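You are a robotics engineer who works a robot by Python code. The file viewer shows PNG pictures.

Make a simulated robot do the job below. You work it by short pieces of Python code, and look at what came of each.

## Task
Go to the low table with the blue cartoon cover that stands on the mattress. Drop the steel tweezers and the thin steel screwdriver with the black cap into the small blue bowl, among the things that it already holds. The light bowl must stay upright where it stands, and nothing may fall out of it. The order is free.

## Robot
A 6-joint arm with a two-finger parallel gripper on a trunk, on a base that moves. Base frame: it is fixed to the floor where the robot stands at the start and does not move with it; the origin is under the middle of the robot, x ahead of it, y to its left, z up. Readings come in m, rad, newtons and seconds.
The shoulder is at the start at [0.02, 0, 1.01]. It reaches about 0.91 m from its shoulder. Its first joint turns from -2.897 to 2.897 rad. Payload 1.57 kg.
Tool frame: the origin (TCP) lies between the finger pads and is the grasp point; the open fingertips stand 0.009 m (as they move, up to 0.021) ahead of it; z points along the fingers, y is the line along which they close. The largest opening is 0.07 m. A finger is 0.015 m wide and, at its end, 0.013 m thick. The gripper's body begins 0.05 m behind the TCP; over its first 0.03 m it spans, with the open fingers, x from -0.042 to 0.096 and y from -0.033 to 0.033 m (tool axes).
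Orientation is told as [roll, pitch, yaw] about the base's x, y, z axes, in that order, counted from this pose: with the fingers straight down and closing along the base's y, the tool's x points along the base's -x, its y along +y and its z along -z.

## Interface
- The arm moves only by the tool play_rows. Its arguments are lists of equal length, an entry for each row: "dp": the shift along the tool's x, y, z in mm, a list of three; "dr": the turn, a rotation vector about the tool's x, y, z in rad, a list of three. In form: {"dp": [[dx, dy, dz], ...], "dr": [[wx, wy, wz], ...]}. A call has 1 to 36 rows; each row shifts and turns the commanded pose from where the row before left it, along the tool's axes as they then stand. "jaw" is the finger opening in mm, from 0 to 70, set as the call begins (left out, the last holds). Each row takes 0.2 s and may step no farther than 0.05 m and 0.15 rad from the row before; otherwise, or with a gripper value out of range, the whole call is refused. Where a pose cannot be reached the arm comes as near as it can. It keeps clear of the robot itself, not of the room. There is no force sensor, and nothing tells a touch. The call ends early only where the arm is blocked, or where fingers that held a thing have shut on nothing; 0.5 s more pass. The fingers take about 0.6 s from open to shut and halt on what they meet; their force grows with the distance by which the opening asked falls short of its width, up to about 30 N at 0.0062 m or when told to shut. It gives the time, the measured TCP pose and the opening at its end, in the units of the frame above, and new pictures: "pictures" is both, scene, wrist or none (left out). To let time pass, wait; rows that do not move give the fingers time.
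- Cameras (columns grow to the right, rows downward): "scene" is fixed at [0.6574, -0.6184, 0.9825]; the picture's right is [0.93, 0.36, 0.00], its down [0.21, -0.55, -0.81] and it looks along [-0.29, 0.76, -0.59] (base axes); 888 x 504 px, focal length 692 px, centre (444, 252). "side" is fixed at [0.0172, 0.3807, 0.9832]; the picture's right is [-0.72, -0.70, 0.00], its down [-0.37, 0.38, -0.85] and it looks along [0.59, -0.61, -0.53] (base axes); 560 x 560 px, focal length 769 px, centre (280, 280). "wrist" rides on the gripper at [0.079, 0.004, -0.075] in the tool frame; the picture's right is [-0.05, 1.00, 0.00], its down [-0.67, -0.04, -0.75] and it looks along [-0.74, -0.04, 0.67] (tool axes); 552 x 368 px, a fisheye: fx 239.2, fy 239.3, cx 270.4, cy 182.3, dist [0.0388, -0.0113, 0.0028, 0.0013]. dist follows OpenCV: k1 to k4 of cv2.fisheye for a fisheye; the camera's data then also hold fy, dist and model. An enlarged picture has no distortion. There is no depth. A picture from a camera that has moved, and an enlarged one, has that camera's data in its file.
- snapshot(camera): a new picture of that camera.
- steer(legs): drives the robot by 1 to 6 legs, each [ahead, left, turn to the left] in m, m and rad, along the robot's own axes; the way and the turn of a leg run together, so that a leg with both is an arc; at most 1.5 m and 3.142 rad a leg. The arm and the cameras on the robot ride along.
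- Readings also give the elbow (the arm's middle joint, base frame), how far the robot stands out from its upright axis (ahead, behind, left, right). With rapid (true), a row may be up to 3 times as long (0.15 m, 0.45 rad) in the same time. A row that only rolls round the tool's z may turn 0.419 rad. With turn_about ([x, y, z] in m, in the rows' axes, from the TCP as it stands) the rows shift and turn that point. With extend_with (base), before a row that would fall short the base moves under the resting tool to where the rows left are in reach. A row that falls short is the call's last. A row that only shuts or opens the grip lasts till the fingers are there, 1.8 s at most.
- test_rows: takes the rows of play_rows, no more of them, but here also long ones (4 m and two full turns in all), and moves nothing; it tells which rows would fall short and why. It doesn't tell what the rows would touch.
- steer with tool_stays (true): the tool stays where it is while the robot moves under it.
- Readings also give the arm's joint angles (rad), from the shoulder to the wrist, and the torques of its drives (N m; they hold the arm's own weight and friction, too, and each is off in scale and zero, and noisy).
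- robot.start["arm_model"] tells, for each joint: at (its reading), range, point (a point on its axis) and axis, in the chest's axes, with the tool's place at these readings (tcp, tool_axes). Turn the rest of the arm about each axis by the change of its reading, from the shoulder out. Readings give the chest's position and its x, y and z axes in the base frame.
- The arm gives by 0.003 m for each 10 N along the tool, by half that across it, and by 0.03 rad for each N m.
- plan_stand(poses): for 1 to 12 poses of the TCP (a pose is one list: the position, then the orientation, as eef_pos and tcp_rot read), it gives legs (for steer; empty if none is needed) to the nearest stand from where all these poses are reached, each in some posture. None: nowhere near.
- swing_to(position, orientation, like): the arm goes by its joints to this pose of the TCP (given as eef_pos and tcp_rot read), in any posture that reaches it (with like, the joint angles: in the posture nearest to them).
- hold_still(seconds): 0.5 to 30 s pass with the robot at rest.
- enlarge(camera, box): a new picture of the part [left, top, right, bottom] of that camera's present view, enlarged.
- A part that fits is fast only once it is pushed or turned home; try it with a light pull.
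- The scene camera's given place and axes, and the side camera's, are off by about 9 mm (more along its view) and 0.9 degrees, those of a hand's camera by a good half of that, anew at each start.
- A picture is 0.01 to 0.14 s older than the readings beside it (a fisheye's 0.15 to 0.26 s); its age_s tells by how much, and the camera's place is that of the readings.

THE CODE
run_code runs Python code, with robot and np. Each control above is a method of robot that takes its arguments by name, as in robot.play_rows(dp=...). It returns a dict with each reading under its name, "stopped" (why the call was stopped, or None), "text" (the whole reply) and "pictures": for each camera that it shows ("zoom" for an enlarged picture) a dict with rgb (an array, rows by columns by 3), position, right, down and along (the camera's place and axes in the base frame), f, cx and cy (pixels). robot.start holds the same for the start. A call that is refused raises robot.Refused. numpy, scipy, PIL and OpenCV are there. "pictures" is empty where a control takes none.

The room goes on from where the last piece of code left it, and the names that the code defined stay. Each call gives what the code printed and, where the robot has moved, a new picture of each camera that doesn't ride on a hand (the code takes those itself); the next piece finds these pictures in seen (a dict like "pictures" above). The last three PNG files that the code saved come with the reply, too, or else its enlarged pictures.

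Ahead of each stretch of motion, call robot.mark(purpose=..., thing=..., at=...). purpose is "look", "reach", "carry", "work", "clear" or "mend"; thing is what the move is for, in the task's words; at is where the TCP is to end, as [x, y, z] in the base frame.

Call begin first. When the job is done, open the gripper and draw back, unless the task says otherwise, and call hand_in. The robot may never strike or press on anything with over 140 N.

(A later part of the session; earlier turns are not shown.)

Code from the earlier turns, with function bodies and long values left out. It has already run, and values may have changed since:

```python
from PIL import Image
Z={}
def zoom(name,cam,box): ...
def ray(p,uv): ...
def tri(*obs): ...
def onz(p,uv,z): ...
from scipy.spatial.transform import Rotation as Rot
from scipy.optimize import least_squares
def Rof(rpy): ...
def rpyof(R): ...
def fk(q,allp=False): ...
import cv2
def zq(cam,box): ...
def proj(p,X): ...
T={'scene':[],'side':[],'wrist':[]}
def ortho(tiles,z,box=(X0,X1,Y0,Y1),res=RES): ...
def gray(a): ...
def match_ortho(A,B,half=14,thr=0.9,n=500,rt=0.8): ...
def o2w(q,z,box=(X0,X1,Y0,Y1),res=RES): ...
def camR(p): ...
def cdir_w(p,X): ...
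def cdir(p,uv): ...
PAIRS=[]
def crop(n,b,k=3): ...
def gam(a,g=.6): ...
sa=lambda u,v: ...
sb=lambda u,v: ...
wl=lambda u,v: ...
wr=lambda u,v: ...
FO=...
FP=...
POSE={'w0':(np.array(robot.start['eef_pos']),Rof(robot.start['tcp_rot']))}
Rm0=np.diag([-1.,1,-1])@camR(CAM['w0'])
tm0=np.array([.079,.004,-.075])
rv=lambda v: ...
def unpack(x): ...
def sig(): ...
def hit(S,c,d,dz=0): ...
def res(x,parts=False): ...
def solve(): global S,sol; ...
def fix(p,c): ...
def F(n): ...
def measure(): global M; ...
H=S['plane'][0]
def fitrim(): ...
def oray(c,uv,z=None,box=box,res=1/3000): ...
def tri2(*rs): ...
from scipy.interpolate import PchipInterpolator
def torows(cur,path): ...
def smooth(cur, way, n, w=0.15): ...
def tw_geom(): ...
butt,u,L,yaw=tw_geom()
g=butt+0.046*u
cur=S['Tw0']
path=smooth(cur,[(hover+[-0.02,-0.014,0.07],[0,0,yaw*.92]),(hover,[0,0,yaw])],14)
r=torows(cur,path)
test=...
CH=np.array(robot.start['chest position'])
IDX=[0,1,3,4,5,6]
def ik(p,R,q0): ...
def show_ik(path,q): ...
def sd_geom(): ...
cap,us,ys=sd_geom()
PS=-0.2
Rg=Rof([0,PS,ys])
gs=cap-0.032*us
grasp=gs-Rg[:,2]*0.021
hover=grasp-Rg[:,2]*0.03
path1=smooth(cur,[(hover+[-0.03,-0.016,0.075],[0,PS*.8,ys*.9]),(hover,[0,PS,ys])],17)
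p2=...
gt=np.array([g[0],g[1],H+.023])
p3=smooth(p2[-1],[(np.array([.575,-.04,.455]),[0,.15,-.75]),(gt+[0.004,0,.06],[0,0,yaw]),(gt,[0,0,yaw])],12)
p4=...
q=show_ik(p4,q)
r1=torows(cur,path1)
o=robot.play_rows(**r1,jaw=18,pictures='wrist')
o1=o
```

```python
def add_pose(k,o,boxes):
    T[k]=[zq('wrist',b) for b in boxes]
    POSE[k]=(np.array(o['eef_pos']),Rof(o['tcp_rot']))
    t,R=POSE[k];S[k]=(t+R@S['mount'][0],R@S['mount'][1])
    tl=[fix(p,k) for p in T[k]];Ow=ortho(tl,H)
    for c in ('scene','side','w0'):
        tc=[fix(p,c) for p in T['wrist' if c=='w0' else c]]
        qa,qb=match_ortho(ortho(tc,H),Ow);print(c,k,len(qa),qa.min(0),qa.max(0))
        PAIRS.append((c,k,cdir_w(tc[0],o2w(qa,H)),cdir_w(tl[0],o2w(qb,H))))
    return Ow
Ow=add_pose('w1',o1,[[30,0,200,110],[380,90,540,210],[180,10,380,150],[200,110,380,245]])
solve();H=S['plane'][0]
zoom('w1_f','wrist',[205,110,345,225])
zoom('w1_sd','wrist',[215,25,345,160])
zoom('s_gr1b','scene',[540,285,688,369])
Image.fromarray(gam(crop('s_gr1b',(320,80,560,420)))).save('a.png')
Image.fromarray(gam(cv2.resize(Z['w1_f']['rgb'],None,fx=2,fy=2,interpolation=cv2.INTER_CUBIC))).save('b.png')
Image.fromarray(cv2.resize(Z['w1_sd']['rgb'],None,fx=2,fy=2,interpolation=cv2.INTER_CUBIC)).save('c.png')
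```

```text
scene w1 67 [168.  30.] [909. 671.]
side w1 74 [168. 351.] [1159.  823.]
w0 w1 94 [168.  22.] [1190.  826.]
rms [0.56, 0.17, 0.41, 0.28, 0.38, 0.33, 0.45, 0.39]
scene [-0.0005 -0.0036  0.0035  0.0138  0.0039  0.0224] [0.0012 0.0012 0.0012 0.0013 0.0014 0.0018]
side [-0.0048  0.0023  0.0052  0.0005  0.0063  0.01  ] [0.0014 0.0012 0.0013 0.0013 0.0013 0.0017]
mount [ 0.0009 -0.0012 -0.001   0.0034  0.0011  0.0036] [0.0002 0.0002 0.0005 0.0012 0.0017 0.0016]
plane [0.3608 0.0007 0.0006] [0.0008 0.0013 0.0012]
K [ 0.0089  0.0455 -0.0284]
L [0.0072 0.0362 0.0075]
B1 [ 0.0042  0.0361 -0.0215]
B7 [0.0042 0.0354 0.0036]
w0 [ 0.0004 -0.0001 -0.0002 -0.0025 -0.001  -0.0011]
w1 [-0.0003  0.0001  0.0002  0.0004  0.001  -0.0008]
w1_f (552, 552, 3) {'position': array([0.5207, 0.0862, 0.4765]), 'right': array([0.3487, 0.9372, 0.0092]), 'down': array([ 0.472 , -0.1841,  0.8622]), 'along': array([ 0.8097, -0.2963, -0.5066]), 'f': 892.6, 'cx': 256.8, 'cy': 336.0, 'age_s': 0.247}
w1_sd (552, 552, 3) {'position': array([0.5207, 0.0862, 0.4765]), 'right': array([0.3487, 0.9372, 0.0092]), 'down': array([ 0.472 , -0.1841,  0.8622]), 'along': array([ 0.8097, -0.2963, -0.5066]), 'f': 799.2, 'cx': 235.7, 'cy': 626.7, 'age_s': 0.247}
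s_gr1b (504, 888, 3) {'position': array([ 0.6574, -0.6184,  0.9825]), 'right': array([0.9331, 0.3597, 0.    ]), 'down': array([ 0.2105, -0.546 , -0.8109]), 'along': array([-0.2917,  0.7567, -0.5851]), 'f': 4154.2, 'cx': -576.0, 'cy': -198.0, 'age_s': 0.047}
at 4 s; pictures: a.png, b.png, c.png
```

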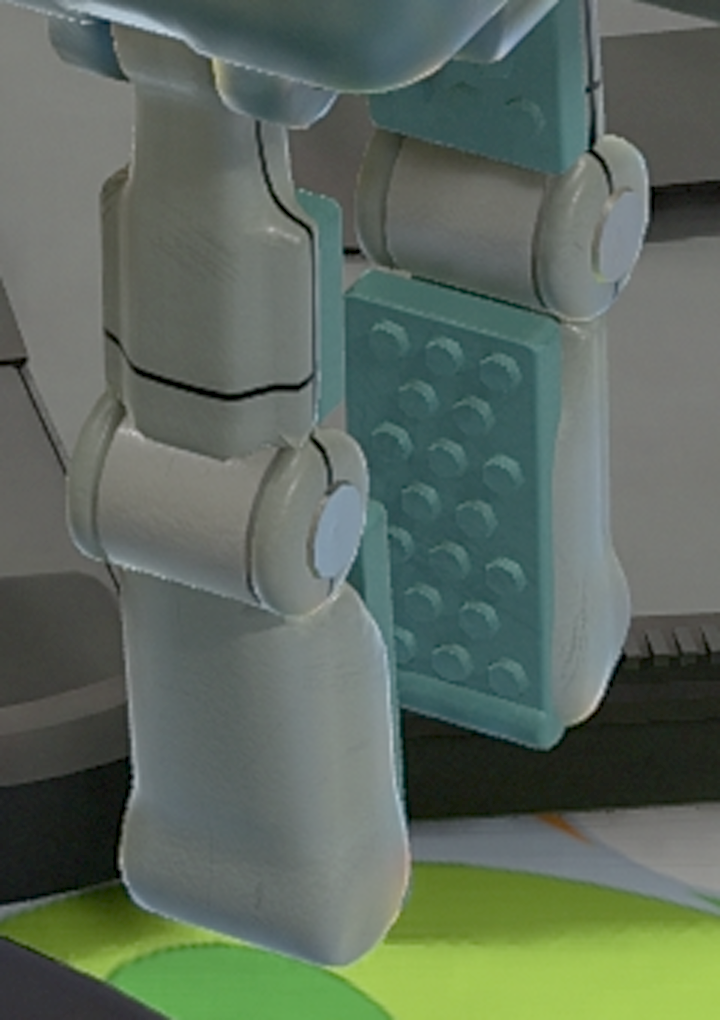

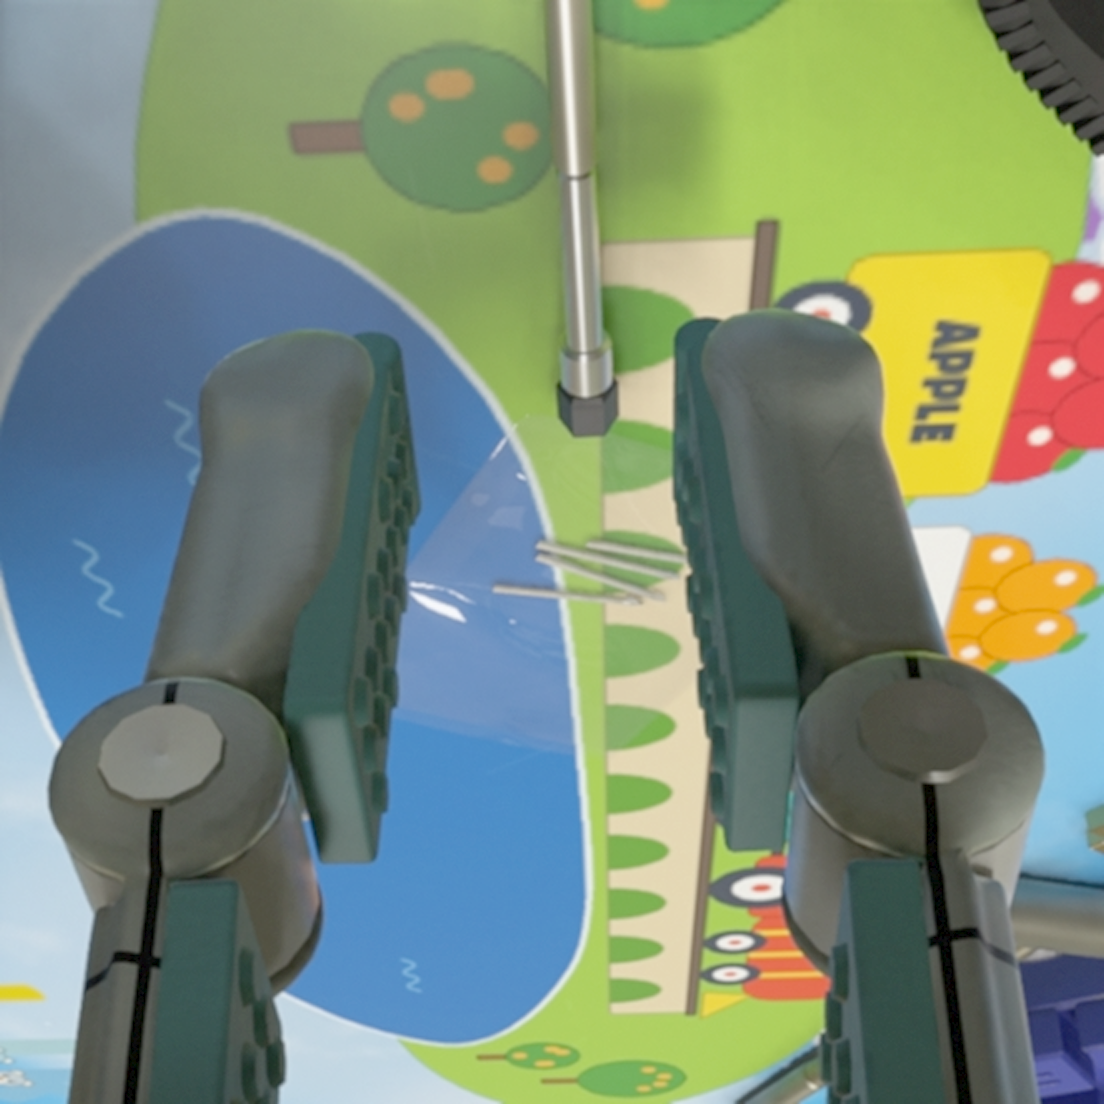

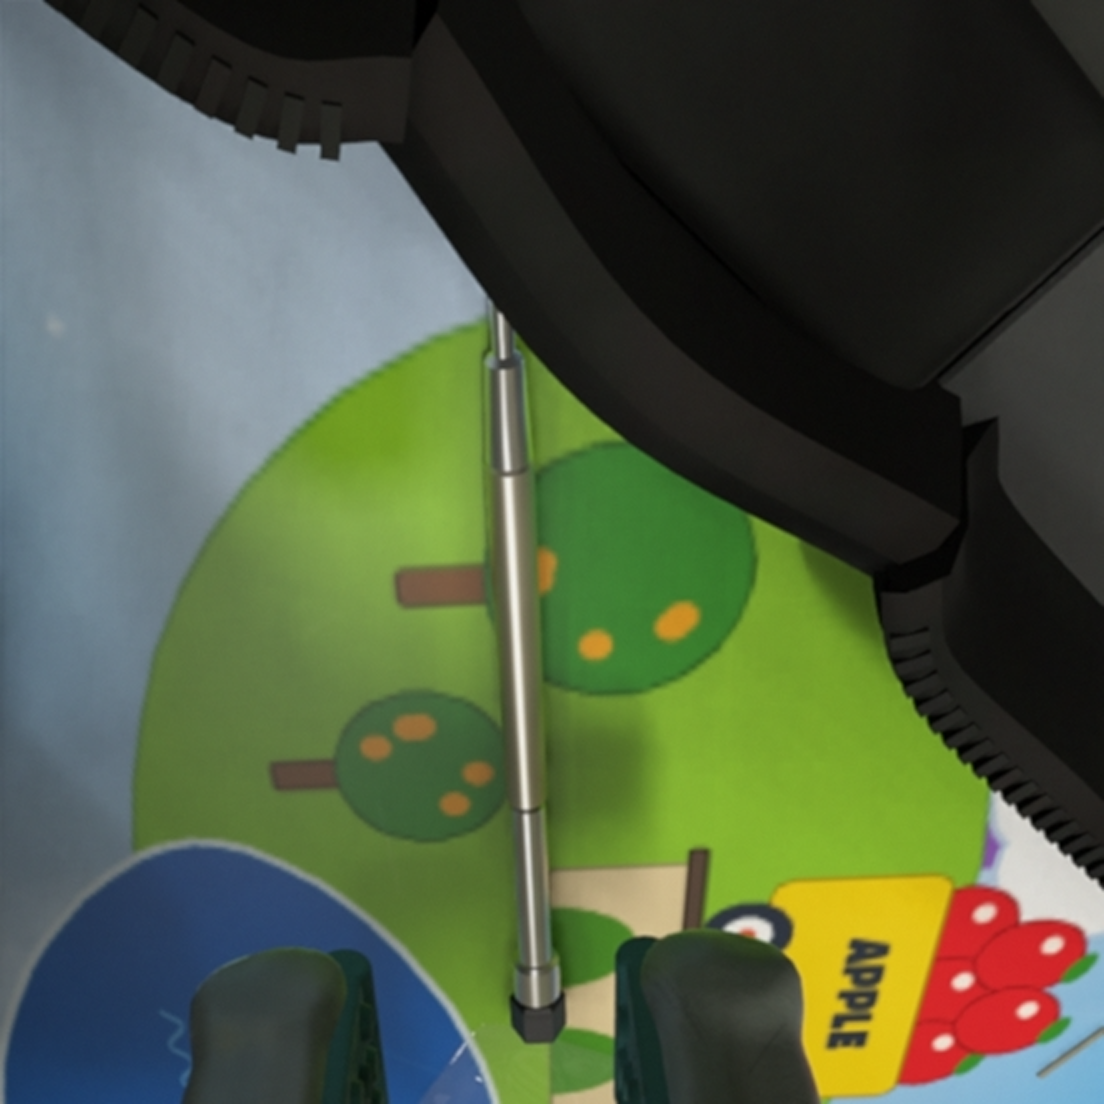

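```python
FP.update({'Kc':([.0089,.02,-.017],[.0003,.01,.01]),'Lc':([.0072,.0104,.0195],[.0003,.001,.003]),'B1c':([.0042,.01,-.01],[.0003,.002,.01]),'B7c':([.0042,.0095,.015],[.0003,.002,.01])})
sa1=lambda u,v:('scene',cdir(Z['s_gr1b'],(320+u/3,80+v/3)))
wb=lambda u,v:('w1',cdir(Z['w1_f'],(u/2,v/2)))
FO+=[('w1','Kc',1,-1,wb(161,751)),('w1','Kc',1,1,wb(923,727)),('w1','Lc',1,-1,wb(379,349)),('w1','Lc',1,1,wb(698,334)),
('w1','Kc',-1,1,sa1(622,236)),('w1','Kc',-1,-1,sa1(340,531)),('w1','Lc',-1,1,sa1(548,730)),
('w1','B1c',1,1,sa1(386,341)),('w1','B1c',0,1,sa1(441,357)),('w1','B1c',-1,1,sa1(498,374)),('w1','B7c',0,1,sa1(451,665)),('w1','B7c',-1,1,sa1(506,681)),
('w1','Kc',1,1,('side',cdir(Z['d_gr1'],(257,286))))]
solve();H=S['plane'][0];measure();BW=fitrim()
t1,R1=S['Tw1'];print('tcp',t1,rpyof(R1))
for sx in (1,-1):
    for sy in (1,-1): print('lip axis over table',sx,sy,(t1+R1@(S['Lc']*[sx,sy,1]))-[0,0,H])
w=F('w1_sd')
A_=onz(w,(510/2,470/2),H+.0025);B_=onz(w,(527/2,809/2),H+.0027);C_=onz(w,(538/2,1015/2),H+.003)
print(A_,B_,C_,'dia',np.linalg.norm(onz(w,(502/2,650/2),H+.0025)-onz(w,(538/2,650/2),H+.0025)),'cap',np.linalg.norm(onz(w,(512/2,1015/2),H+.003)-onz(w,(565/2,1015/2),H+.003)))
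print('tip',onz(F('w0_a'),(334,346),H+.002),'case wall top',onz(w,(495/2,300/2),H+.019),onz(w,(380/2,142/2),H+.019),onz(w,(495/2,300/2),H))
```

```text
rms [0.5, 0.18, 0.41, 0.28, 0.39, 0.35, 0.45, 0.49]
scene [-0.0006 -0.0037  0.0035  0.0136  0.0037  0.0221] [0.0012 0.0012 0.0012 0.0013 0.0013 0.0018]
side [-0.0047  0.0021  0.0052  0.0006  0.0064  0.01  ] [0.0014 0.0012 0.0013 0.0012 0.0013 0.0017]
mount [ 0.0007 -0.0012 -0.0009  0.0034  0.0013  0.0036] [0.0002 0.0002 0.0005 0.0011 0.0016 0.0016]
plane [0.3607 0.0006 0.0005] [0.0008 0.0013 0.0012]
K [ 0.0088  0.0455 -0.0283]
L [0.0072 0.0361 0.0075]
B1 [ 0.0042  0.036  -0.0214]
B7 [0.0042 0.0354 0.0036]
Kc [ 0.009   0.0197 -0.0171]
Lc [0.0072 0.0105 0.0187]
B1c [ 0.0042  0.0105 -0.0102]
B7c [0.0042 0.0102 0.0153]
w0 [ 0.0004 -0.0001 -0.0003 -0.0025 -0.0012 -0.0012]
w1 [-0.0003  0.0001  0.0002  0.0003  0.001  -0.0009]
tipA [ 0.5604 -0.0839  0.3639] [0.0002 0.0002]
tipB [ 0.5629 -0.0772  0.3638] [0.0001 0.0001]
butt_top [ 0.4532 -0.0458  0.3706] [0.0001 0.0001]
butt_bot [ 0.4534 -0.0464  0.3614] [0.0002 0.0002]
w1 [0.6508 0.0664 0.361 ] [0. 0.]
w2 [0.6718 0.0598 0.361 ] [0.0001 0.0001]
w3 [0.6926 0.0529 0.3609] [0.0001 0.0001]
w4 [0.7135 0.0462 0.3608] [0.0001 0.0001]
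bearA [ 0.5026 -0.0376  0.361 ] [0.0001 0.0001]
bearB [ 0.5185 -0.047   0.361 ] [0.0001 0.0001]
fold [ 0.5072 -0.0093  0.3611] [0.0004 0.0004]
fold2 [ 0.4509 -0.0525  0.3613] [0.0001 0.0001]
cap [0.6515 0.042  0.3643] [0.0003 0.0003]
ring [0.6222 0.0508 0.3641] [0.0005 0.0005]
rim [ 0.5816 -0.0349  0.4104  0.0516  0.0005 -0.0023] 0.0010941324166524255
tcp [0.60645696 0.05341249 0.41909054] [-0.00199351 -0.19694226 -0.30692376]
lip axis over table 1 1 [0.60634194 0.0644144  0.03865492]
lip axis over table 1 -1 [0.59999533 0.04441678 0.03869593]
lip axis over table -1 1 [0.61987005 0.06012682 0.04148649]
lip axis over table -1 -1 [0.61352344 0.04012919 0.0415275 ]
[0.58986061 0.06111545 0.36316644] [0.62300056 0.05101094 0.36336644] [0.65214971 0.04220288 0.36366644] dia 0.003091144849133416 cap 0.005922082003762671
tip [0.57131192 0.06750909 0.36266644] case wall top [0.56899557 0.06728975 0.37966644] [0.5586901  0.06427934 0.37966644] [0.57873454 0.06399247 0.36066644]
at 4 s; pictures: none, as the robot has not moved
```

```python
us=C_-A_;us[2]=0;us/=np.linalg.norm(us);ys=np.arctan2(us[1],us[0])
PS=-0.16;Rg=Rof([0,PS,ys])
gs=C_-0.037*us
grasp=gs-Rg[:,2]*0.0195
grasp[2]=H+0.0019-(Rg@np.array([.0072,0,.0187]))[2]
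print(gs,ys,grasp)
cur=S['Tw1']
p=smooth(cur,[(grasp,[0,PS,ys])],7)
q=show_ik([cur]+p[-1:],o1['joint angles'])
r=torows(cur,p);tx=robot.test_rows(**r)['text'];print(tx)
if tx.startswith('every') and q[3]>0.45:
    o2=robot.play_rows(**r);print(o2['text'])
    zoom('w2_f','wrist',[205,75,345,215])
    Image.fromarray(gam(cv2.resize(Z['w2_f']['rgb'],None,fx=2,fy=2,interpolation=cv2.INTER_CUBIC),.8)).save('b.png')
    zoom('s_gr2','scene',[550,315,698,399])
    zoom('d_gr2','side',[55,365,149,459])
```

```text
[0.61674566 0.05295246 0.36366644] -0.2947797235797526 [0.61377296 0.05385505 0.38217469]
[0.61  0.052 0.398] [-0.12  1.76  0.88 -0.25  0.33  0.66] 0.0
[0.617 0.053 0.361] [-0.11  1.98  0.51 -0.13  0.52  0.51] 0.0
every row is in reach
time: 6.0
eef_pos: [0.6151, 0.0531, 0.381]
tcp_rot: [-0.002, -0.169, -0.297]
finger_gap: 0.018
joint angles: [-0.11, 1.974, 0.0, 0.511, -0.14, 0.504, 0.524]
joint torques: [0.62, -25.15, -1.27, -8.21, -0.05, -0.51, 0.4]
elbow: [0.3366, 0.0343, 0.8337]
joints allow a turn about the tool's z of: [2.443, -3.491]
robot x, y, heading: [0.0004, -0.0051, 0.001]
stands out: [0.649, 0.371, 0.313, 0.317]
chest position: [0.0032, 0.0023, 1.008]
chest axes: [[1.0, 0.0, -0.0018], [0.0, 1.0, -0.0009], [0.0018, 0.0009, 1.0]]
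w2_f (552, 552, 3) {'position': array([0.5294, 0.0838, 0.4433]), 'right': array([0.3429, 0.9394, 0.009 ]), 'down': array([ 0.4975, -0.1897,  0.8465]), 'along': array([ 0.7968, -0.2857, -0.5324]), 'f': 861.5, 'cx': 256.8, 'cy': 427.0, 'age_s': 0.256}
s_gr2 (504, 888, 3) {'position': array([ 0.6574, -0.6184,  0.9825]), 'right': array([0.9331, 0.3597, 0.    ]), 'down': array([ 0.2105, -0.546 , -0.8109]), 'along': array([-0.2917,  0.7567, -0.5851]), 'f': 4154.2, 'cx': -636.0, 'cy': -378.0, 'age_s': 0.023}
d_gr2 (560, 560, 3) {'position': array([0.0172, 0.3807, 0.9832]), 'right': array([-0.7179, -0.6962,  0.    ]), 'down': array([-0.3722,  0.3838, -0.8451]), 'along': array([ 0.5883, -0.6067, -0.5346]), 'f': 4583.0, 'cx': 1340.4, 'cy': -506.4, 'age_s': 0.043}
at 6 s; pictures: scene, side, b.png, s_gr2.png, d_gr2.png
```

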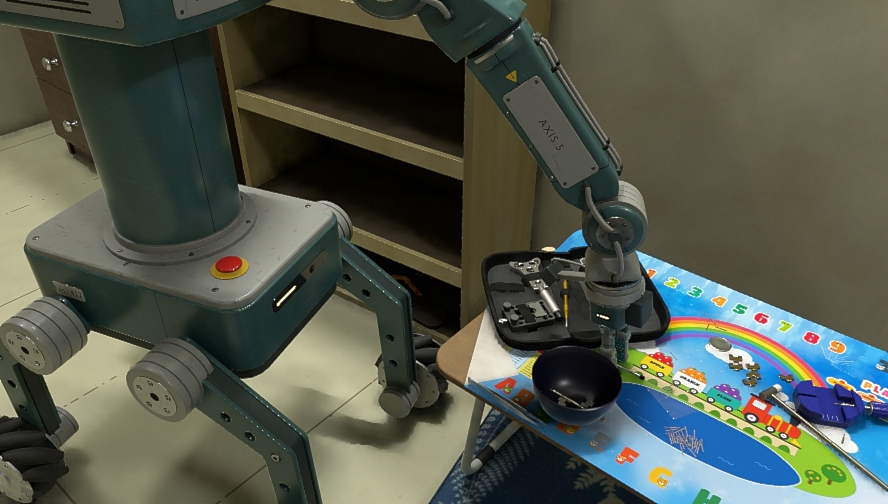

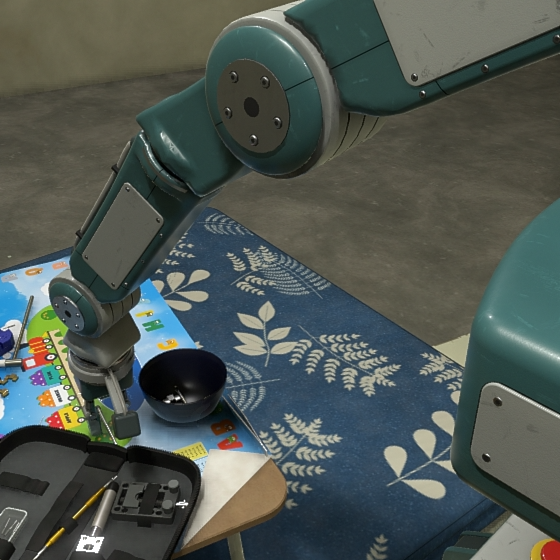

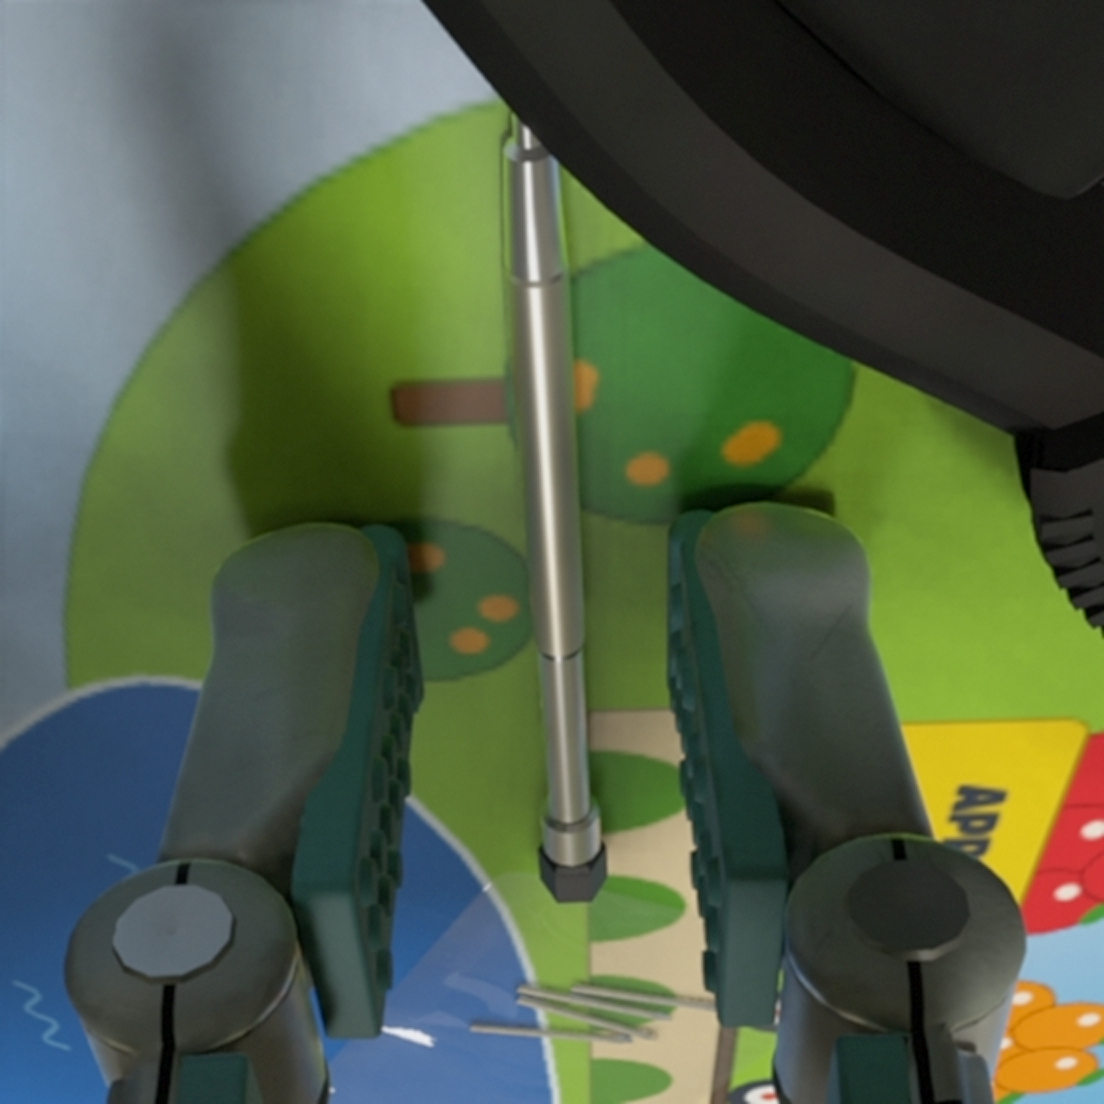

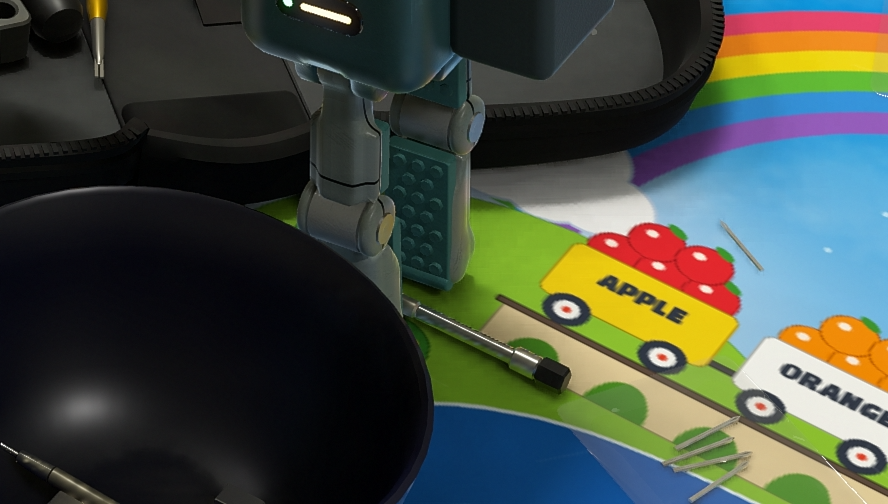

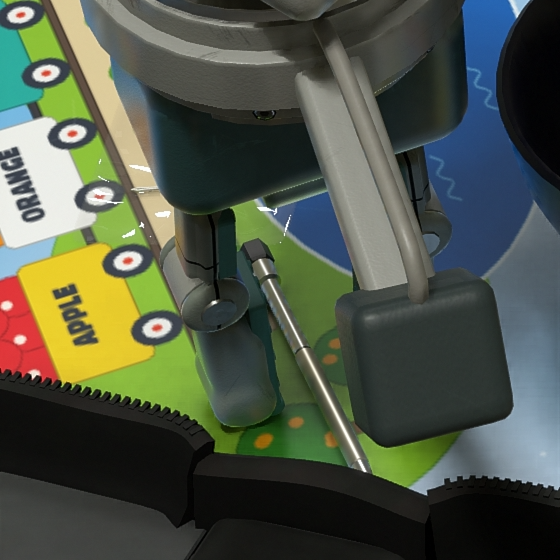

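```python
Ow=add_pose('w2',o2,[[30,20,200,130],[380,110,540,230],[170,40,380,170],[200,110,380,245]])
s2=lambda u,v:('scene',cdir(Z['s_gr2'],(u,v)))
FO+=[('w2','Kc',-1,1,s2(475,130)),('w2','Kc',-1,-1,s2(386,227)),('w2','Kc',1,1,('side',cdir(Z['d_gr2'],(219,314))))]
solve();H=S['plane'][0]
t2,R2=S['Tw2'];print('tcp',t2,rpyof(R2))
for sx in (1,-1):
    for sy in (1,-1): print('lip axis over table',sx,sy,(t2+R2@(S['Lc']*[sx,sy,1]))-[0,0,H])
```

```text
scene w2 55 [546.  27.] [906. 669.]
side w2 56 [225. 351.] [906. 670.]
w0 w2 59 [213.  29.] [947. 670.]
rms [0.84, 0.18, 0.41, 0.29, 0.38, 0.37, 0.45, 0.36, 0.32, 0.45, 1.47]
scene [ 0.0002 -0.005   0.0046  0.0128  0.0033  0.0219] [0.0012 0.0012 0.0012 0.0012 0.0013 0.0016]
side [-0.0056  0.0042  0.0048 -0.0006  0.0056  0.0095] [0.0013 0.0012 0.0013 0.0012 0.0013 0.0016]
mount [ 0.0012 -0.001  -0.0011  0.0043  0.0005  0.0045] [0.0002 0.0002 0.0005 0.0011 0.0015 0.0015]
plane [ 0.3594  0.0014 -0.0004] [0.0008 0.0013 0.0012]
K [ 0.0089  0.0457 -0.0285]
L [0.0072 0.0363 0.0075]
B1 [ 0.0042  0.0362 -0.0215]
B7 [0.0042 0.0355 0.0037]
Kc [ 0.0091  0.0197 -0.0167]
Lc [0.0072 0.0105 0.0187]
B1c [ 0.0042  0.0104 -0.0105]
B7c [0.0042 0.01   0.015 ]
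w0 [ 0.0004 -0.0002 -0.0005 -0.0027 -0.0011 -0.0007]
w1 [ 0.0008  0.0002 -0.001   0.0002  0.0009 -0.0004]
w2 [-0.0014  0.0001  0.0024  0.0001  0.0015 -0.0014]
tcp [0.61369127 0.05318757 0.38343739] [-0.00231539 -0.16747579 -0.29830222]
lip axis over table 1 1 [0.61294676 0.06439992 0.00431236]
lip axis over table 1 -1 [0.60674258 0.04424992 0.00436049]
lip axis over table -1 1 [0.62658549 0.06020633 0.00672465]
lip axis over table -1 -1 [0.62038131 0.04005633 0.00677278]
at 6 s; pictures: 066_zoom.png, 067_zoom.png, 068_zoom.png
```

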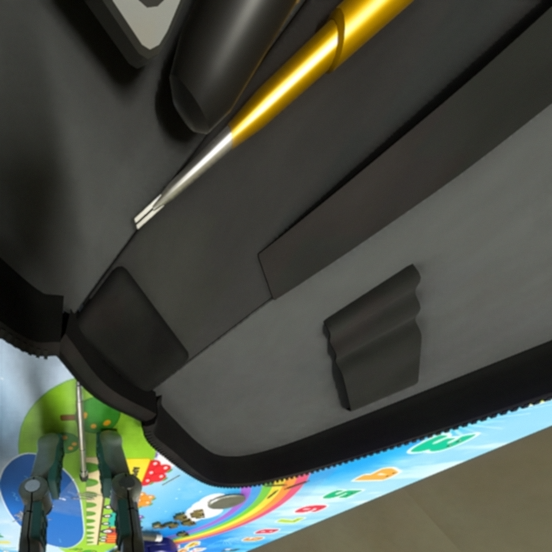

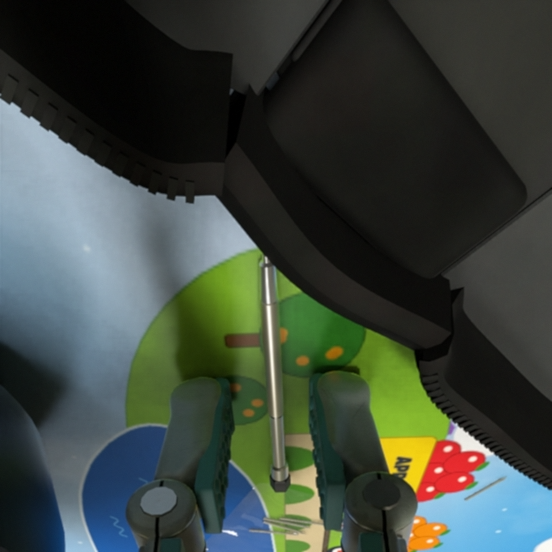

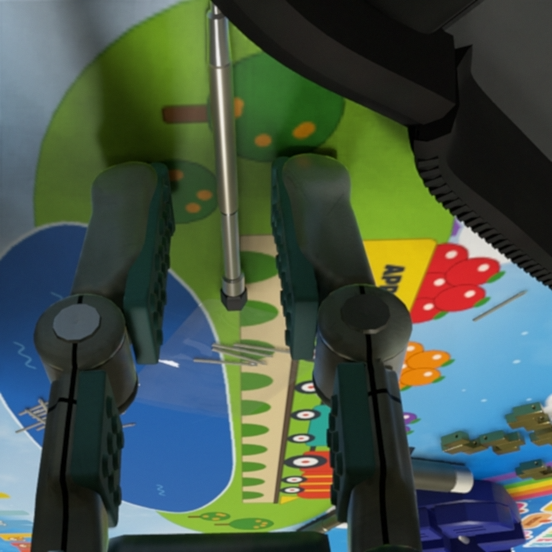

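```python
def pose_from_cam(p):
    R=camR(p)@Rm0.T;return p['position']-R@tm0,R
for k,p in (('w0',T['wrist'][0]),('w1',T['w1'][0]),('w2',T['w2'][0])):
    POSE[k]=pose_from_cam(p);print(k,POSE[k][0],rpyof(POSE[k][1]))
wb2=lambda u,v:('w2',cdir(Z['w2_f'],(u/2,v/2)))
print('finger shift in wrist view',wb2(173,932)[1]-wb(161,751)[1],wb2(908,907)[1]-wb(923,727)[1])
solve();H=S['plane'][0]
rf=res(sol.x,True)[-1].reshape(-1,3)*.2
for f,e in zip(FO,rf):
    if f[0]!='w0': print(f[:4],f[4][0],e.round(2))
print([p['position'] for p in T['w1']],[p['position'] for p in T['w2']])
for n,uv in (('s_sd',(506,218)),('s_gr2',(566,308)),('d_sd',(127,268)),('d_gr2',(157,328))): print(n,onz(F(n),uv,H))
```

```text
w0 [ 0.3182 -0.1882  0.7283] [0. 0. 0.]
w1 [0.6076649  0.05461048 0.41887008] [-0.00137111 -0.20189165 -0.30406712]
w2 [0.61488923 0.05337748 0.38290081] [ 0.00003104 -0.17170396 -0.29781896]
finger shift in wrist view [-0.00014773  0.00099358 -0.00007366] [-0.00039495 -0.0000445   0.00009186]
rms [0.69, 0.18, 0.41, 0.28, 0.38, 0.36, 0.45, 0.36, 0.32, 0.45, 1.5]
scene [ 0.0023 -0.0051  0.0064  0.0125  0.0031  0.0242] [0.0011 0.0012 0.0013 0.0012 0.0013 0.0016]
side [-0.0068  0.0042  0.0063 -0.0008  0.0054  0.0118] [0.0013 0.0011 0.0014 0.0011 0.0013 0.0016]
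mount [ 0.0012 -0.0011 -0.0014  0.0044  0.0026  0.0034] [0.0002 0.0002 0.0005 0.0011 0.0016 0.0015]
plane [ 0.36    0.0015 -0.0006] [0.0007 0.0013 0.0011]
K [ 0.0089  0.0457 -0.0285]
L [0.0072 0.0363 0.0076]
B1 [ 0.0042  0.0362 -0.0215]
B7 [0.0042 0.0356 0.0037]
Kc [ 0.0091  0.0198 -0.0167]
Lc [0.0072 0.0106 0.0189]
B1c [ 0.0042  0.0104 -0.0105]
B7c [0.0042 0.01   0.0151]
w0 [ 0.0001 -0.0001 -0.0009 -0.0008 -0.0013 -0.0006]
w1 [ 0.0005 -0.0004 -0.0003  0.0001  0.0025 -0.0013]
w2 [-0.0006  0.0005  0.0012 -0.0016  0.0025  0.0003]
('w1', 'Kc', 1, -1) w1 [-0.03 -0.11 -0.  ]
('w1', 'Kc', 1, 1) w1 [-0.08 -0.03  0.02]
('w1', 'Lc', 1, -1) w1 [ 0.13 -0.01  0.01]
('w1', 'Lc', 1, 1) w1 [ 0.22 -0.03 -0.03]
('w1', 'Kc', -1, 1) scene [ 0.82 -0.23 -0.2 ]
('w1', 'Kc', -1, -1) scene [ 0.62 -0.23 -0.12]
('w1', 'Lc', -1, 1) scene [ 0.27 -0.23 -0.04]
('w1', 'B1c', 1, 1) scene [ 0.02  0.02 -0.01]
('w1', 'B1c', 0, 1) scene [ 0.02 -0.03 -0.  ]
('w1', 'B1c', -1, 1) scene [-0.04  0.02  0.01]
('w1', 'B7c', 0, 1) scene [-0.02  0.    0.01]
('w1', 'B7c', -1, 1) scene [ 0.02  0.01 -0.01]
('w1', 'Kc', 1, 1) side [ 0.69 -0.11  0.19]
('w2', 'Kc', -1, 1) scene [-2.39  0.27  0.61]
('w2', 'Kc', -1, -1) scene [-1.74  0.55  0.35]
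('w2', 'Kc', 1, 1) side [-0.4   0.12 -0.12]
[array([0.5207, 0.0862, 0.4765]), array([0.5207, 0.0862, 0.4765]), array([0.5207, 0.0862, 0.4765]), array([0.5207, 0.0862, 0.4765])] [array([0.5294, 0.0838, 0.4433]), array([0.5294, 0.0838, 0.4433]), array([0.5294, 0.0838, 0.4433]), array([0.5294, 0.0838, 0.4433])]
s_sd [0.65265316 0.06767323 0.35998598]
s_gr2 [0.65265316 0.06767323 0.35998598]
d_sd [0.65301926 0.06716955 0.35998598]
d_gr2 [0.65289264 0.06720535 0.35998598]
at 6 s; pictures: none, as the robot has not moved
```

```python
F2=[f for f in FO if f[0]=='w2'];FO=[f for f in FO if f[0]!='w2']
P2=[p for p in PAIRS if p[1]=='w2'];PAIRS=[p for p in PAIRS if p[1]!='w2'];pose2=POSE.pop('w2')
solve();H=S['plane'][0]
zoom('s_gr2b','scene',[550,315,698,399]);zoom('d_gr2b','side',[55,365,149,459]);zoom('w2_fb','wrist',[205,75,345,215])
for a,b in (('s_gr2','s_gr2b'),('d_gr2','d_gr2b'),('w2_f','w2_fb')): print(a,np.abs(Z[a]['rgb'].astype(int)-Z[b]['rgb']).mean())
Image.fromarray(gam(np.hstack([crop('s_gr2',(290,80,500,340)),crop('s_gr2b',(290,80,500,340))]))).save('a.png')
Image.fromarray(gam(np.hstack([crop('d_gr2',(150,220,350,450)),crop('d_gr2b',(150,220,350,450))]))).save('b.png')
Image.fromarray(gam(np.hstack([Z['w2_f']['rgb'],Z['w2_fb']['rgb']]),.8)).save('c.png')
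```

```text
rms [0.57, 0.18, 0.41, 0.28, 0.39, 0.35, 0.45, 0.49]
scene [ 0.0024 -0.0044  0.0061  0.013   0.0035  0.0249] [0.0012 0.0012 0.0012 0.0012 0.0014 0.0017]
side [-0.0067  0.0032  0.0071  0.      0.0062  0.0128] [0.0014 0.0012 0.0013 0.0012 0.0013 0.0017]
mount [ 0.0009 -0.0013 -0.0012  0.0033  0.0032  0.0027] [0.0002 0.0002 0.0005 0.0011 0.0016 0.0016]
plane [ 0.3606  0.0008 -0.0001] [0.0008 0.0013 0.0012]
K [ 0.0089  0.0456 -0.0284]
L [0.0072 0.0362 0.0076]
B1 [ 0.0042  0.0361 -0.0215]
B7 [0.0042 0.0355 0.0037]
Kc [ 0.009   0.0197 -0.0171]
Lc [0.0072 0.0105 0.0188]
B1c [ 0.0042  0.0106 -0.0102]
B7c [0.0042 0.0102 0.0153]
w0 [ 0.0002  0.     -0.0005 -0.0012 -0.0012 -0.0003]
w1 [-0.0001 -0.      0.0004 -0.0002  0.0029 -0.0011]
s_gr2b (504, 888, 3) {'position': array([ 0.6574, -0.6184,  0.9825]), 'right': array([0.9331, 0.3597, 0.    ]), 'down': array([ 0.2105, -0.546 , -0.8109]), 'along': array([-0.2917,  0.7567, -0.5851]), 'f': 4154.2, 'cx': -636.0, 'cy': -378.0, 'age_s': 0.023}
d_gr2b (560, 560, 3) {'position': array([0.0172, 0.3807, 0.9832]), 'right': array([-0.7179, -0.6962,  0.    ]), 'down': array([-0.3722,  0.3838, -0.8451]), 'along': array([ 0.5883, -0.6067, -0.5346]), 'f': 4583.0, 'cx': 1340.4, 'cy': -506.4, 'age_s': 0.043}
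w2_fb (552, 552, 3) {'position': array([0.5294, 0.0838, 0.4433]), 'right': array([0.3429, 0.9394, 0.009 ]), 'down': array([ 0.4975, -0.1897,  0.8465]), 'along': array([ 0.7968, -0.2857, -0.5324]), 'f': 861.5, 'cx': 256.8, 'cy': 427.0, 'age_s': 0.256}
s_gr2 0.7979385635635635
d_gr2 0.7977370323129251
w2_f 6.829961755233494
at 6 s; pictures: a.png, b.png, c.png
```

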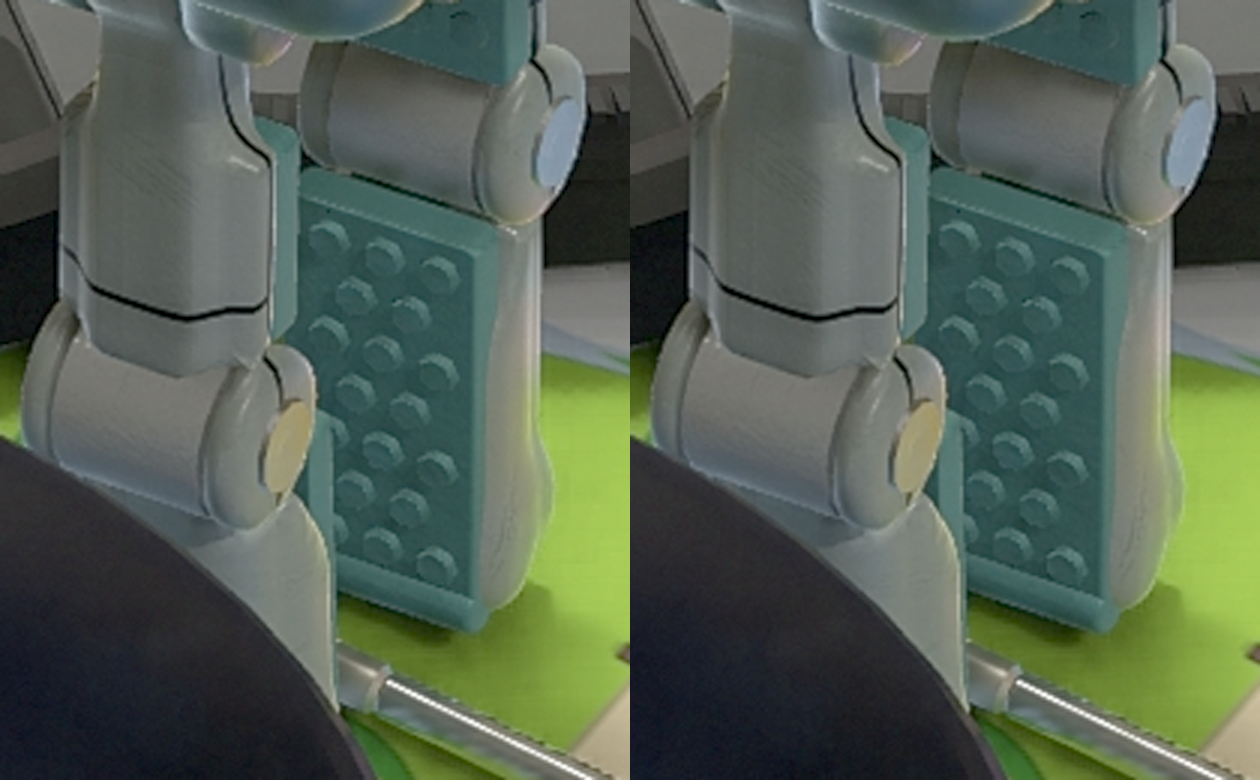

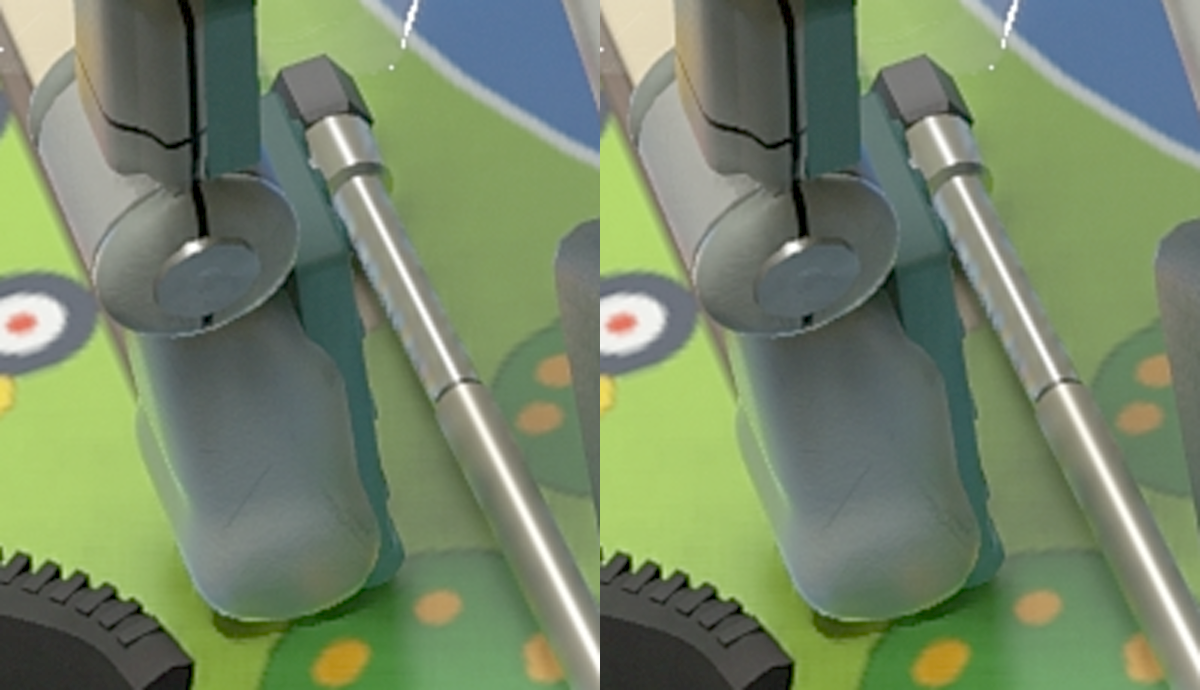

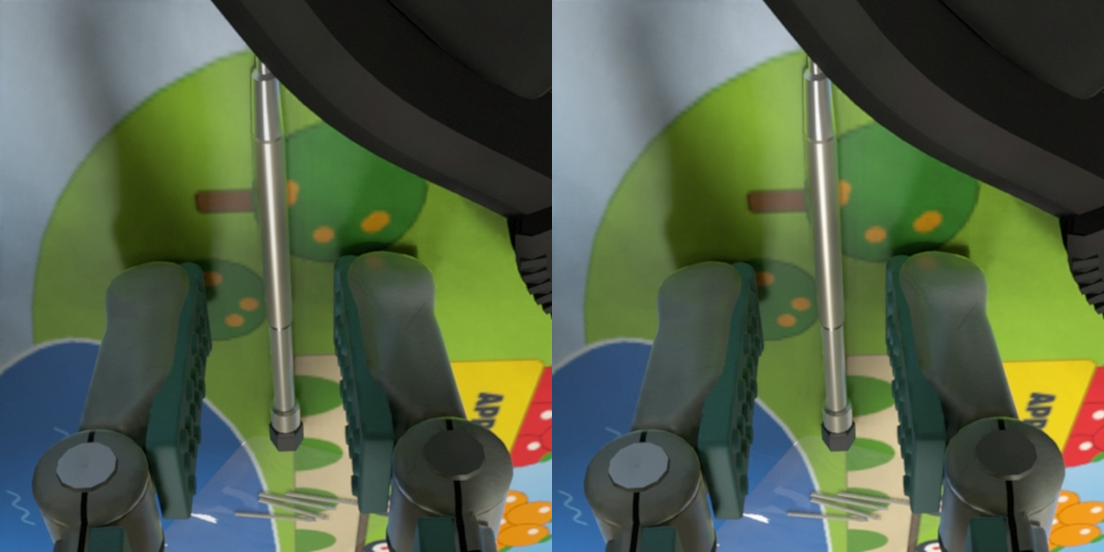

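```python
def fit_tcp(obs,t,R):
    def rr(x):
        return np.ravel([np.cross(S[c][1].T@(x+R@(S[f]*[sx,sy,1])-S[c][0]),d) for f,sx,sy,(c,d) in obs])
    s=least_squares(rr,t,x_scale=1e-3,gtol=1e-15);print('tcp',s.x,'max res mm',np.abs(s.fun).max()*1000);return s.x
sa2=lambda u,v:('scene',cdir(Z['s_gr2'],(290+u/3,80+v/3)))
sb2=lambda u,v:('side',cdir(Z['d_gr2'],(150+u/3,220+v/3)))
obs=[('Kc',-1,1,sa2(560,143)),('Kc',-1,-1,sa2(290,446)),('Lc',-1,1,sa2(475,615)),('B1c',1,1,sa2(327,240)),('B1c',0,1,sa2(382,257)),('B1c',-1,1,sa2(439,276)),('B7c',0,1,sa2(381,547)),('B7c',-1,1,sa2(436,567)),
('Kc',1,1,sb2(208,281)),('Lc',1,1,sb2(383,568))]
R2=rv([0,.002,-.0005])@pose2[1]
t2=fit_tcp(obs,pose2[0],R2)
for sx in (1,-1): print('lip axis over table',sx,(t2+R2@(S['Lc']*[sx,0,1]))-[0,0,H])
measure();BW=fitrim()
print(tri((F('w1_sd'),(510/2,470/2)),(F('d_sd'),(328,403))),tri((F('w1_sd'),(527/2,809/2)),(F('d_sd'),(273,288)),(F('s_sd'),(357,220))))
```

```text
tcp [0.61502017 0.05347028 0.38235357] max res mm 0.2059518015265771
lip axis over table 1 [0.6112381  0.0546217  0.00193058]
lip axis over table -1 [0.62488386 0.0504272  0.00437808]
tipA [ 0.5617 -0.0834  0.3639] [0.0002 0.0002]
tipB [ 0.5641 -0.0766  0.3638] [0.0001 0.0001]
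butt_top [ 0.454  -0.0454  0.3706] [0.0001 0.0001]
butt_bot [ 0.4543 -0.046   0.3614] [0.0002 0.0002]
w1 [0.652  0.0677 0.3609] [0. 0.]
w2 [0.6731 0.0611 0.3609] [0.0001 0.0001]
w3 [0.694  0.0543 0.3609] [0.0001 0.0001]
w4 [0.715  0.0476 0.3607] [0.0001 0.0001]
bearA [ 0.5036 -0.0371  0.361 ] [0.0001 0.0001]
bearB [ 0.5196 -0.0465  0.361 ] [0.0001 0.0001]
fold [ 0.5081 -0.0086  0.361 ] [0.0004 0.0004]
fold2 [ 0.4518 -0.0521  0.3613] [0.0001 0.0001]
cap [0.6528 0.0433 0.3642] [0.0003 0.0003]
ring [0.6233 0.052  0.364 ] [0.0005 0.0005]
rim [ 0.5828 -0.0341  0.4106  0.0518  0.0003 -0.0017] 0.0010971785767394868
(array([0.59097965, 0.06224119, 0.36295152]), [np.float64(3.274801111614796e-05), np.float64(3.274801111618452e-05)]) (array([0.62336885, 0.05218989, 0.36398961]), [np.float64(0.00025425279367461616), np.float64(0.0003761501273255824), np.float64(0.0005651467623584754)])
at 6 s; pictures: none, as the robot has not moved
```

```python
o3=robot.play_rows(dp=[[0,0,0]],dr=[[0,0,0]],jaw=0);print(o3['text'])
zoom('w3_f','wrist',[205,75,345,215]);zoom('s_gr3','scene',[550,315,698,399]);zoom('d_gr3','side',[55,365,149,459]);
```

```text
time: 6.8
eef_pos: [0.6168, 0.0531, 0.3844]
tcp_rot: [0.006, -0.165, -0.298]
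finger_gap: 0.0
joint angles: [-0.108, 1.967, 0.0, 0.517, -0.122, 0.506, 0.506]
joint torques: [0.53, -20.7, -1.45, -7.08, 0.02, -0.24, 0.34]
elbow: [0.3389, 0.036, 0.8359]
joints allow a turn about the tool's z of: [2.443, -3.491]
robot x, y, heading: [0.0004, -0.0051, 0.001]
stands out: [0.651, 0.371, 0.313, 0.317]
chest position: [0.0029, 0.0022, 1.008]
chest axes: [[1.0, 0.0, -0.0015], [0.0, 1.0, -0.0009], [0.0015, 0.0009, 1.0]]
w3_f (552, 552, 3) {'position': array([0.5323, 0.0835, 0.4451]), 'right': array([0.3436, 0.9391, 0.0123]), 'down': array([ 0.4998, -0.1939,  0.8441]), 'along': array([ 0.7951, -0.2838, -0.536 ]), 'f': 861.5, 'cx': 256.8, 'cy': 427.0, 'age_s': 0.256}
s_gr3 (504, 888, 3) {'position': array([ 0.6574, -0.6184,  0.9825]), 'right': array([0.9331, 0.3597, 0.    ]), 'down': array([ 0.2105, -0.546 , -0.8109]), 'along': array([-0.2917,  0.7567, -0.5851]), 'f': 4154.2, 'cx': -636.0, 'cy': -378.0, 'age_s': 0.022}
d_gr3 (560, 560, 3) {'position': array([0.0172, 0.3807, 0.9832]), 'right': array([-0.7179, -0.6962,  0.    ]), 'down': array([-0.3722,  0.3838, -0.8451]), 'along': array([ 0.5883, -0.6067, -0.5346]), 'f': 4583.0, 'cx': 1340.4, 'cy': -506.4, 'age_s': 0.043}
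at 7 s; pictures: scene, side, w3_f.png, s_gr3.png, d_gr3.png
```

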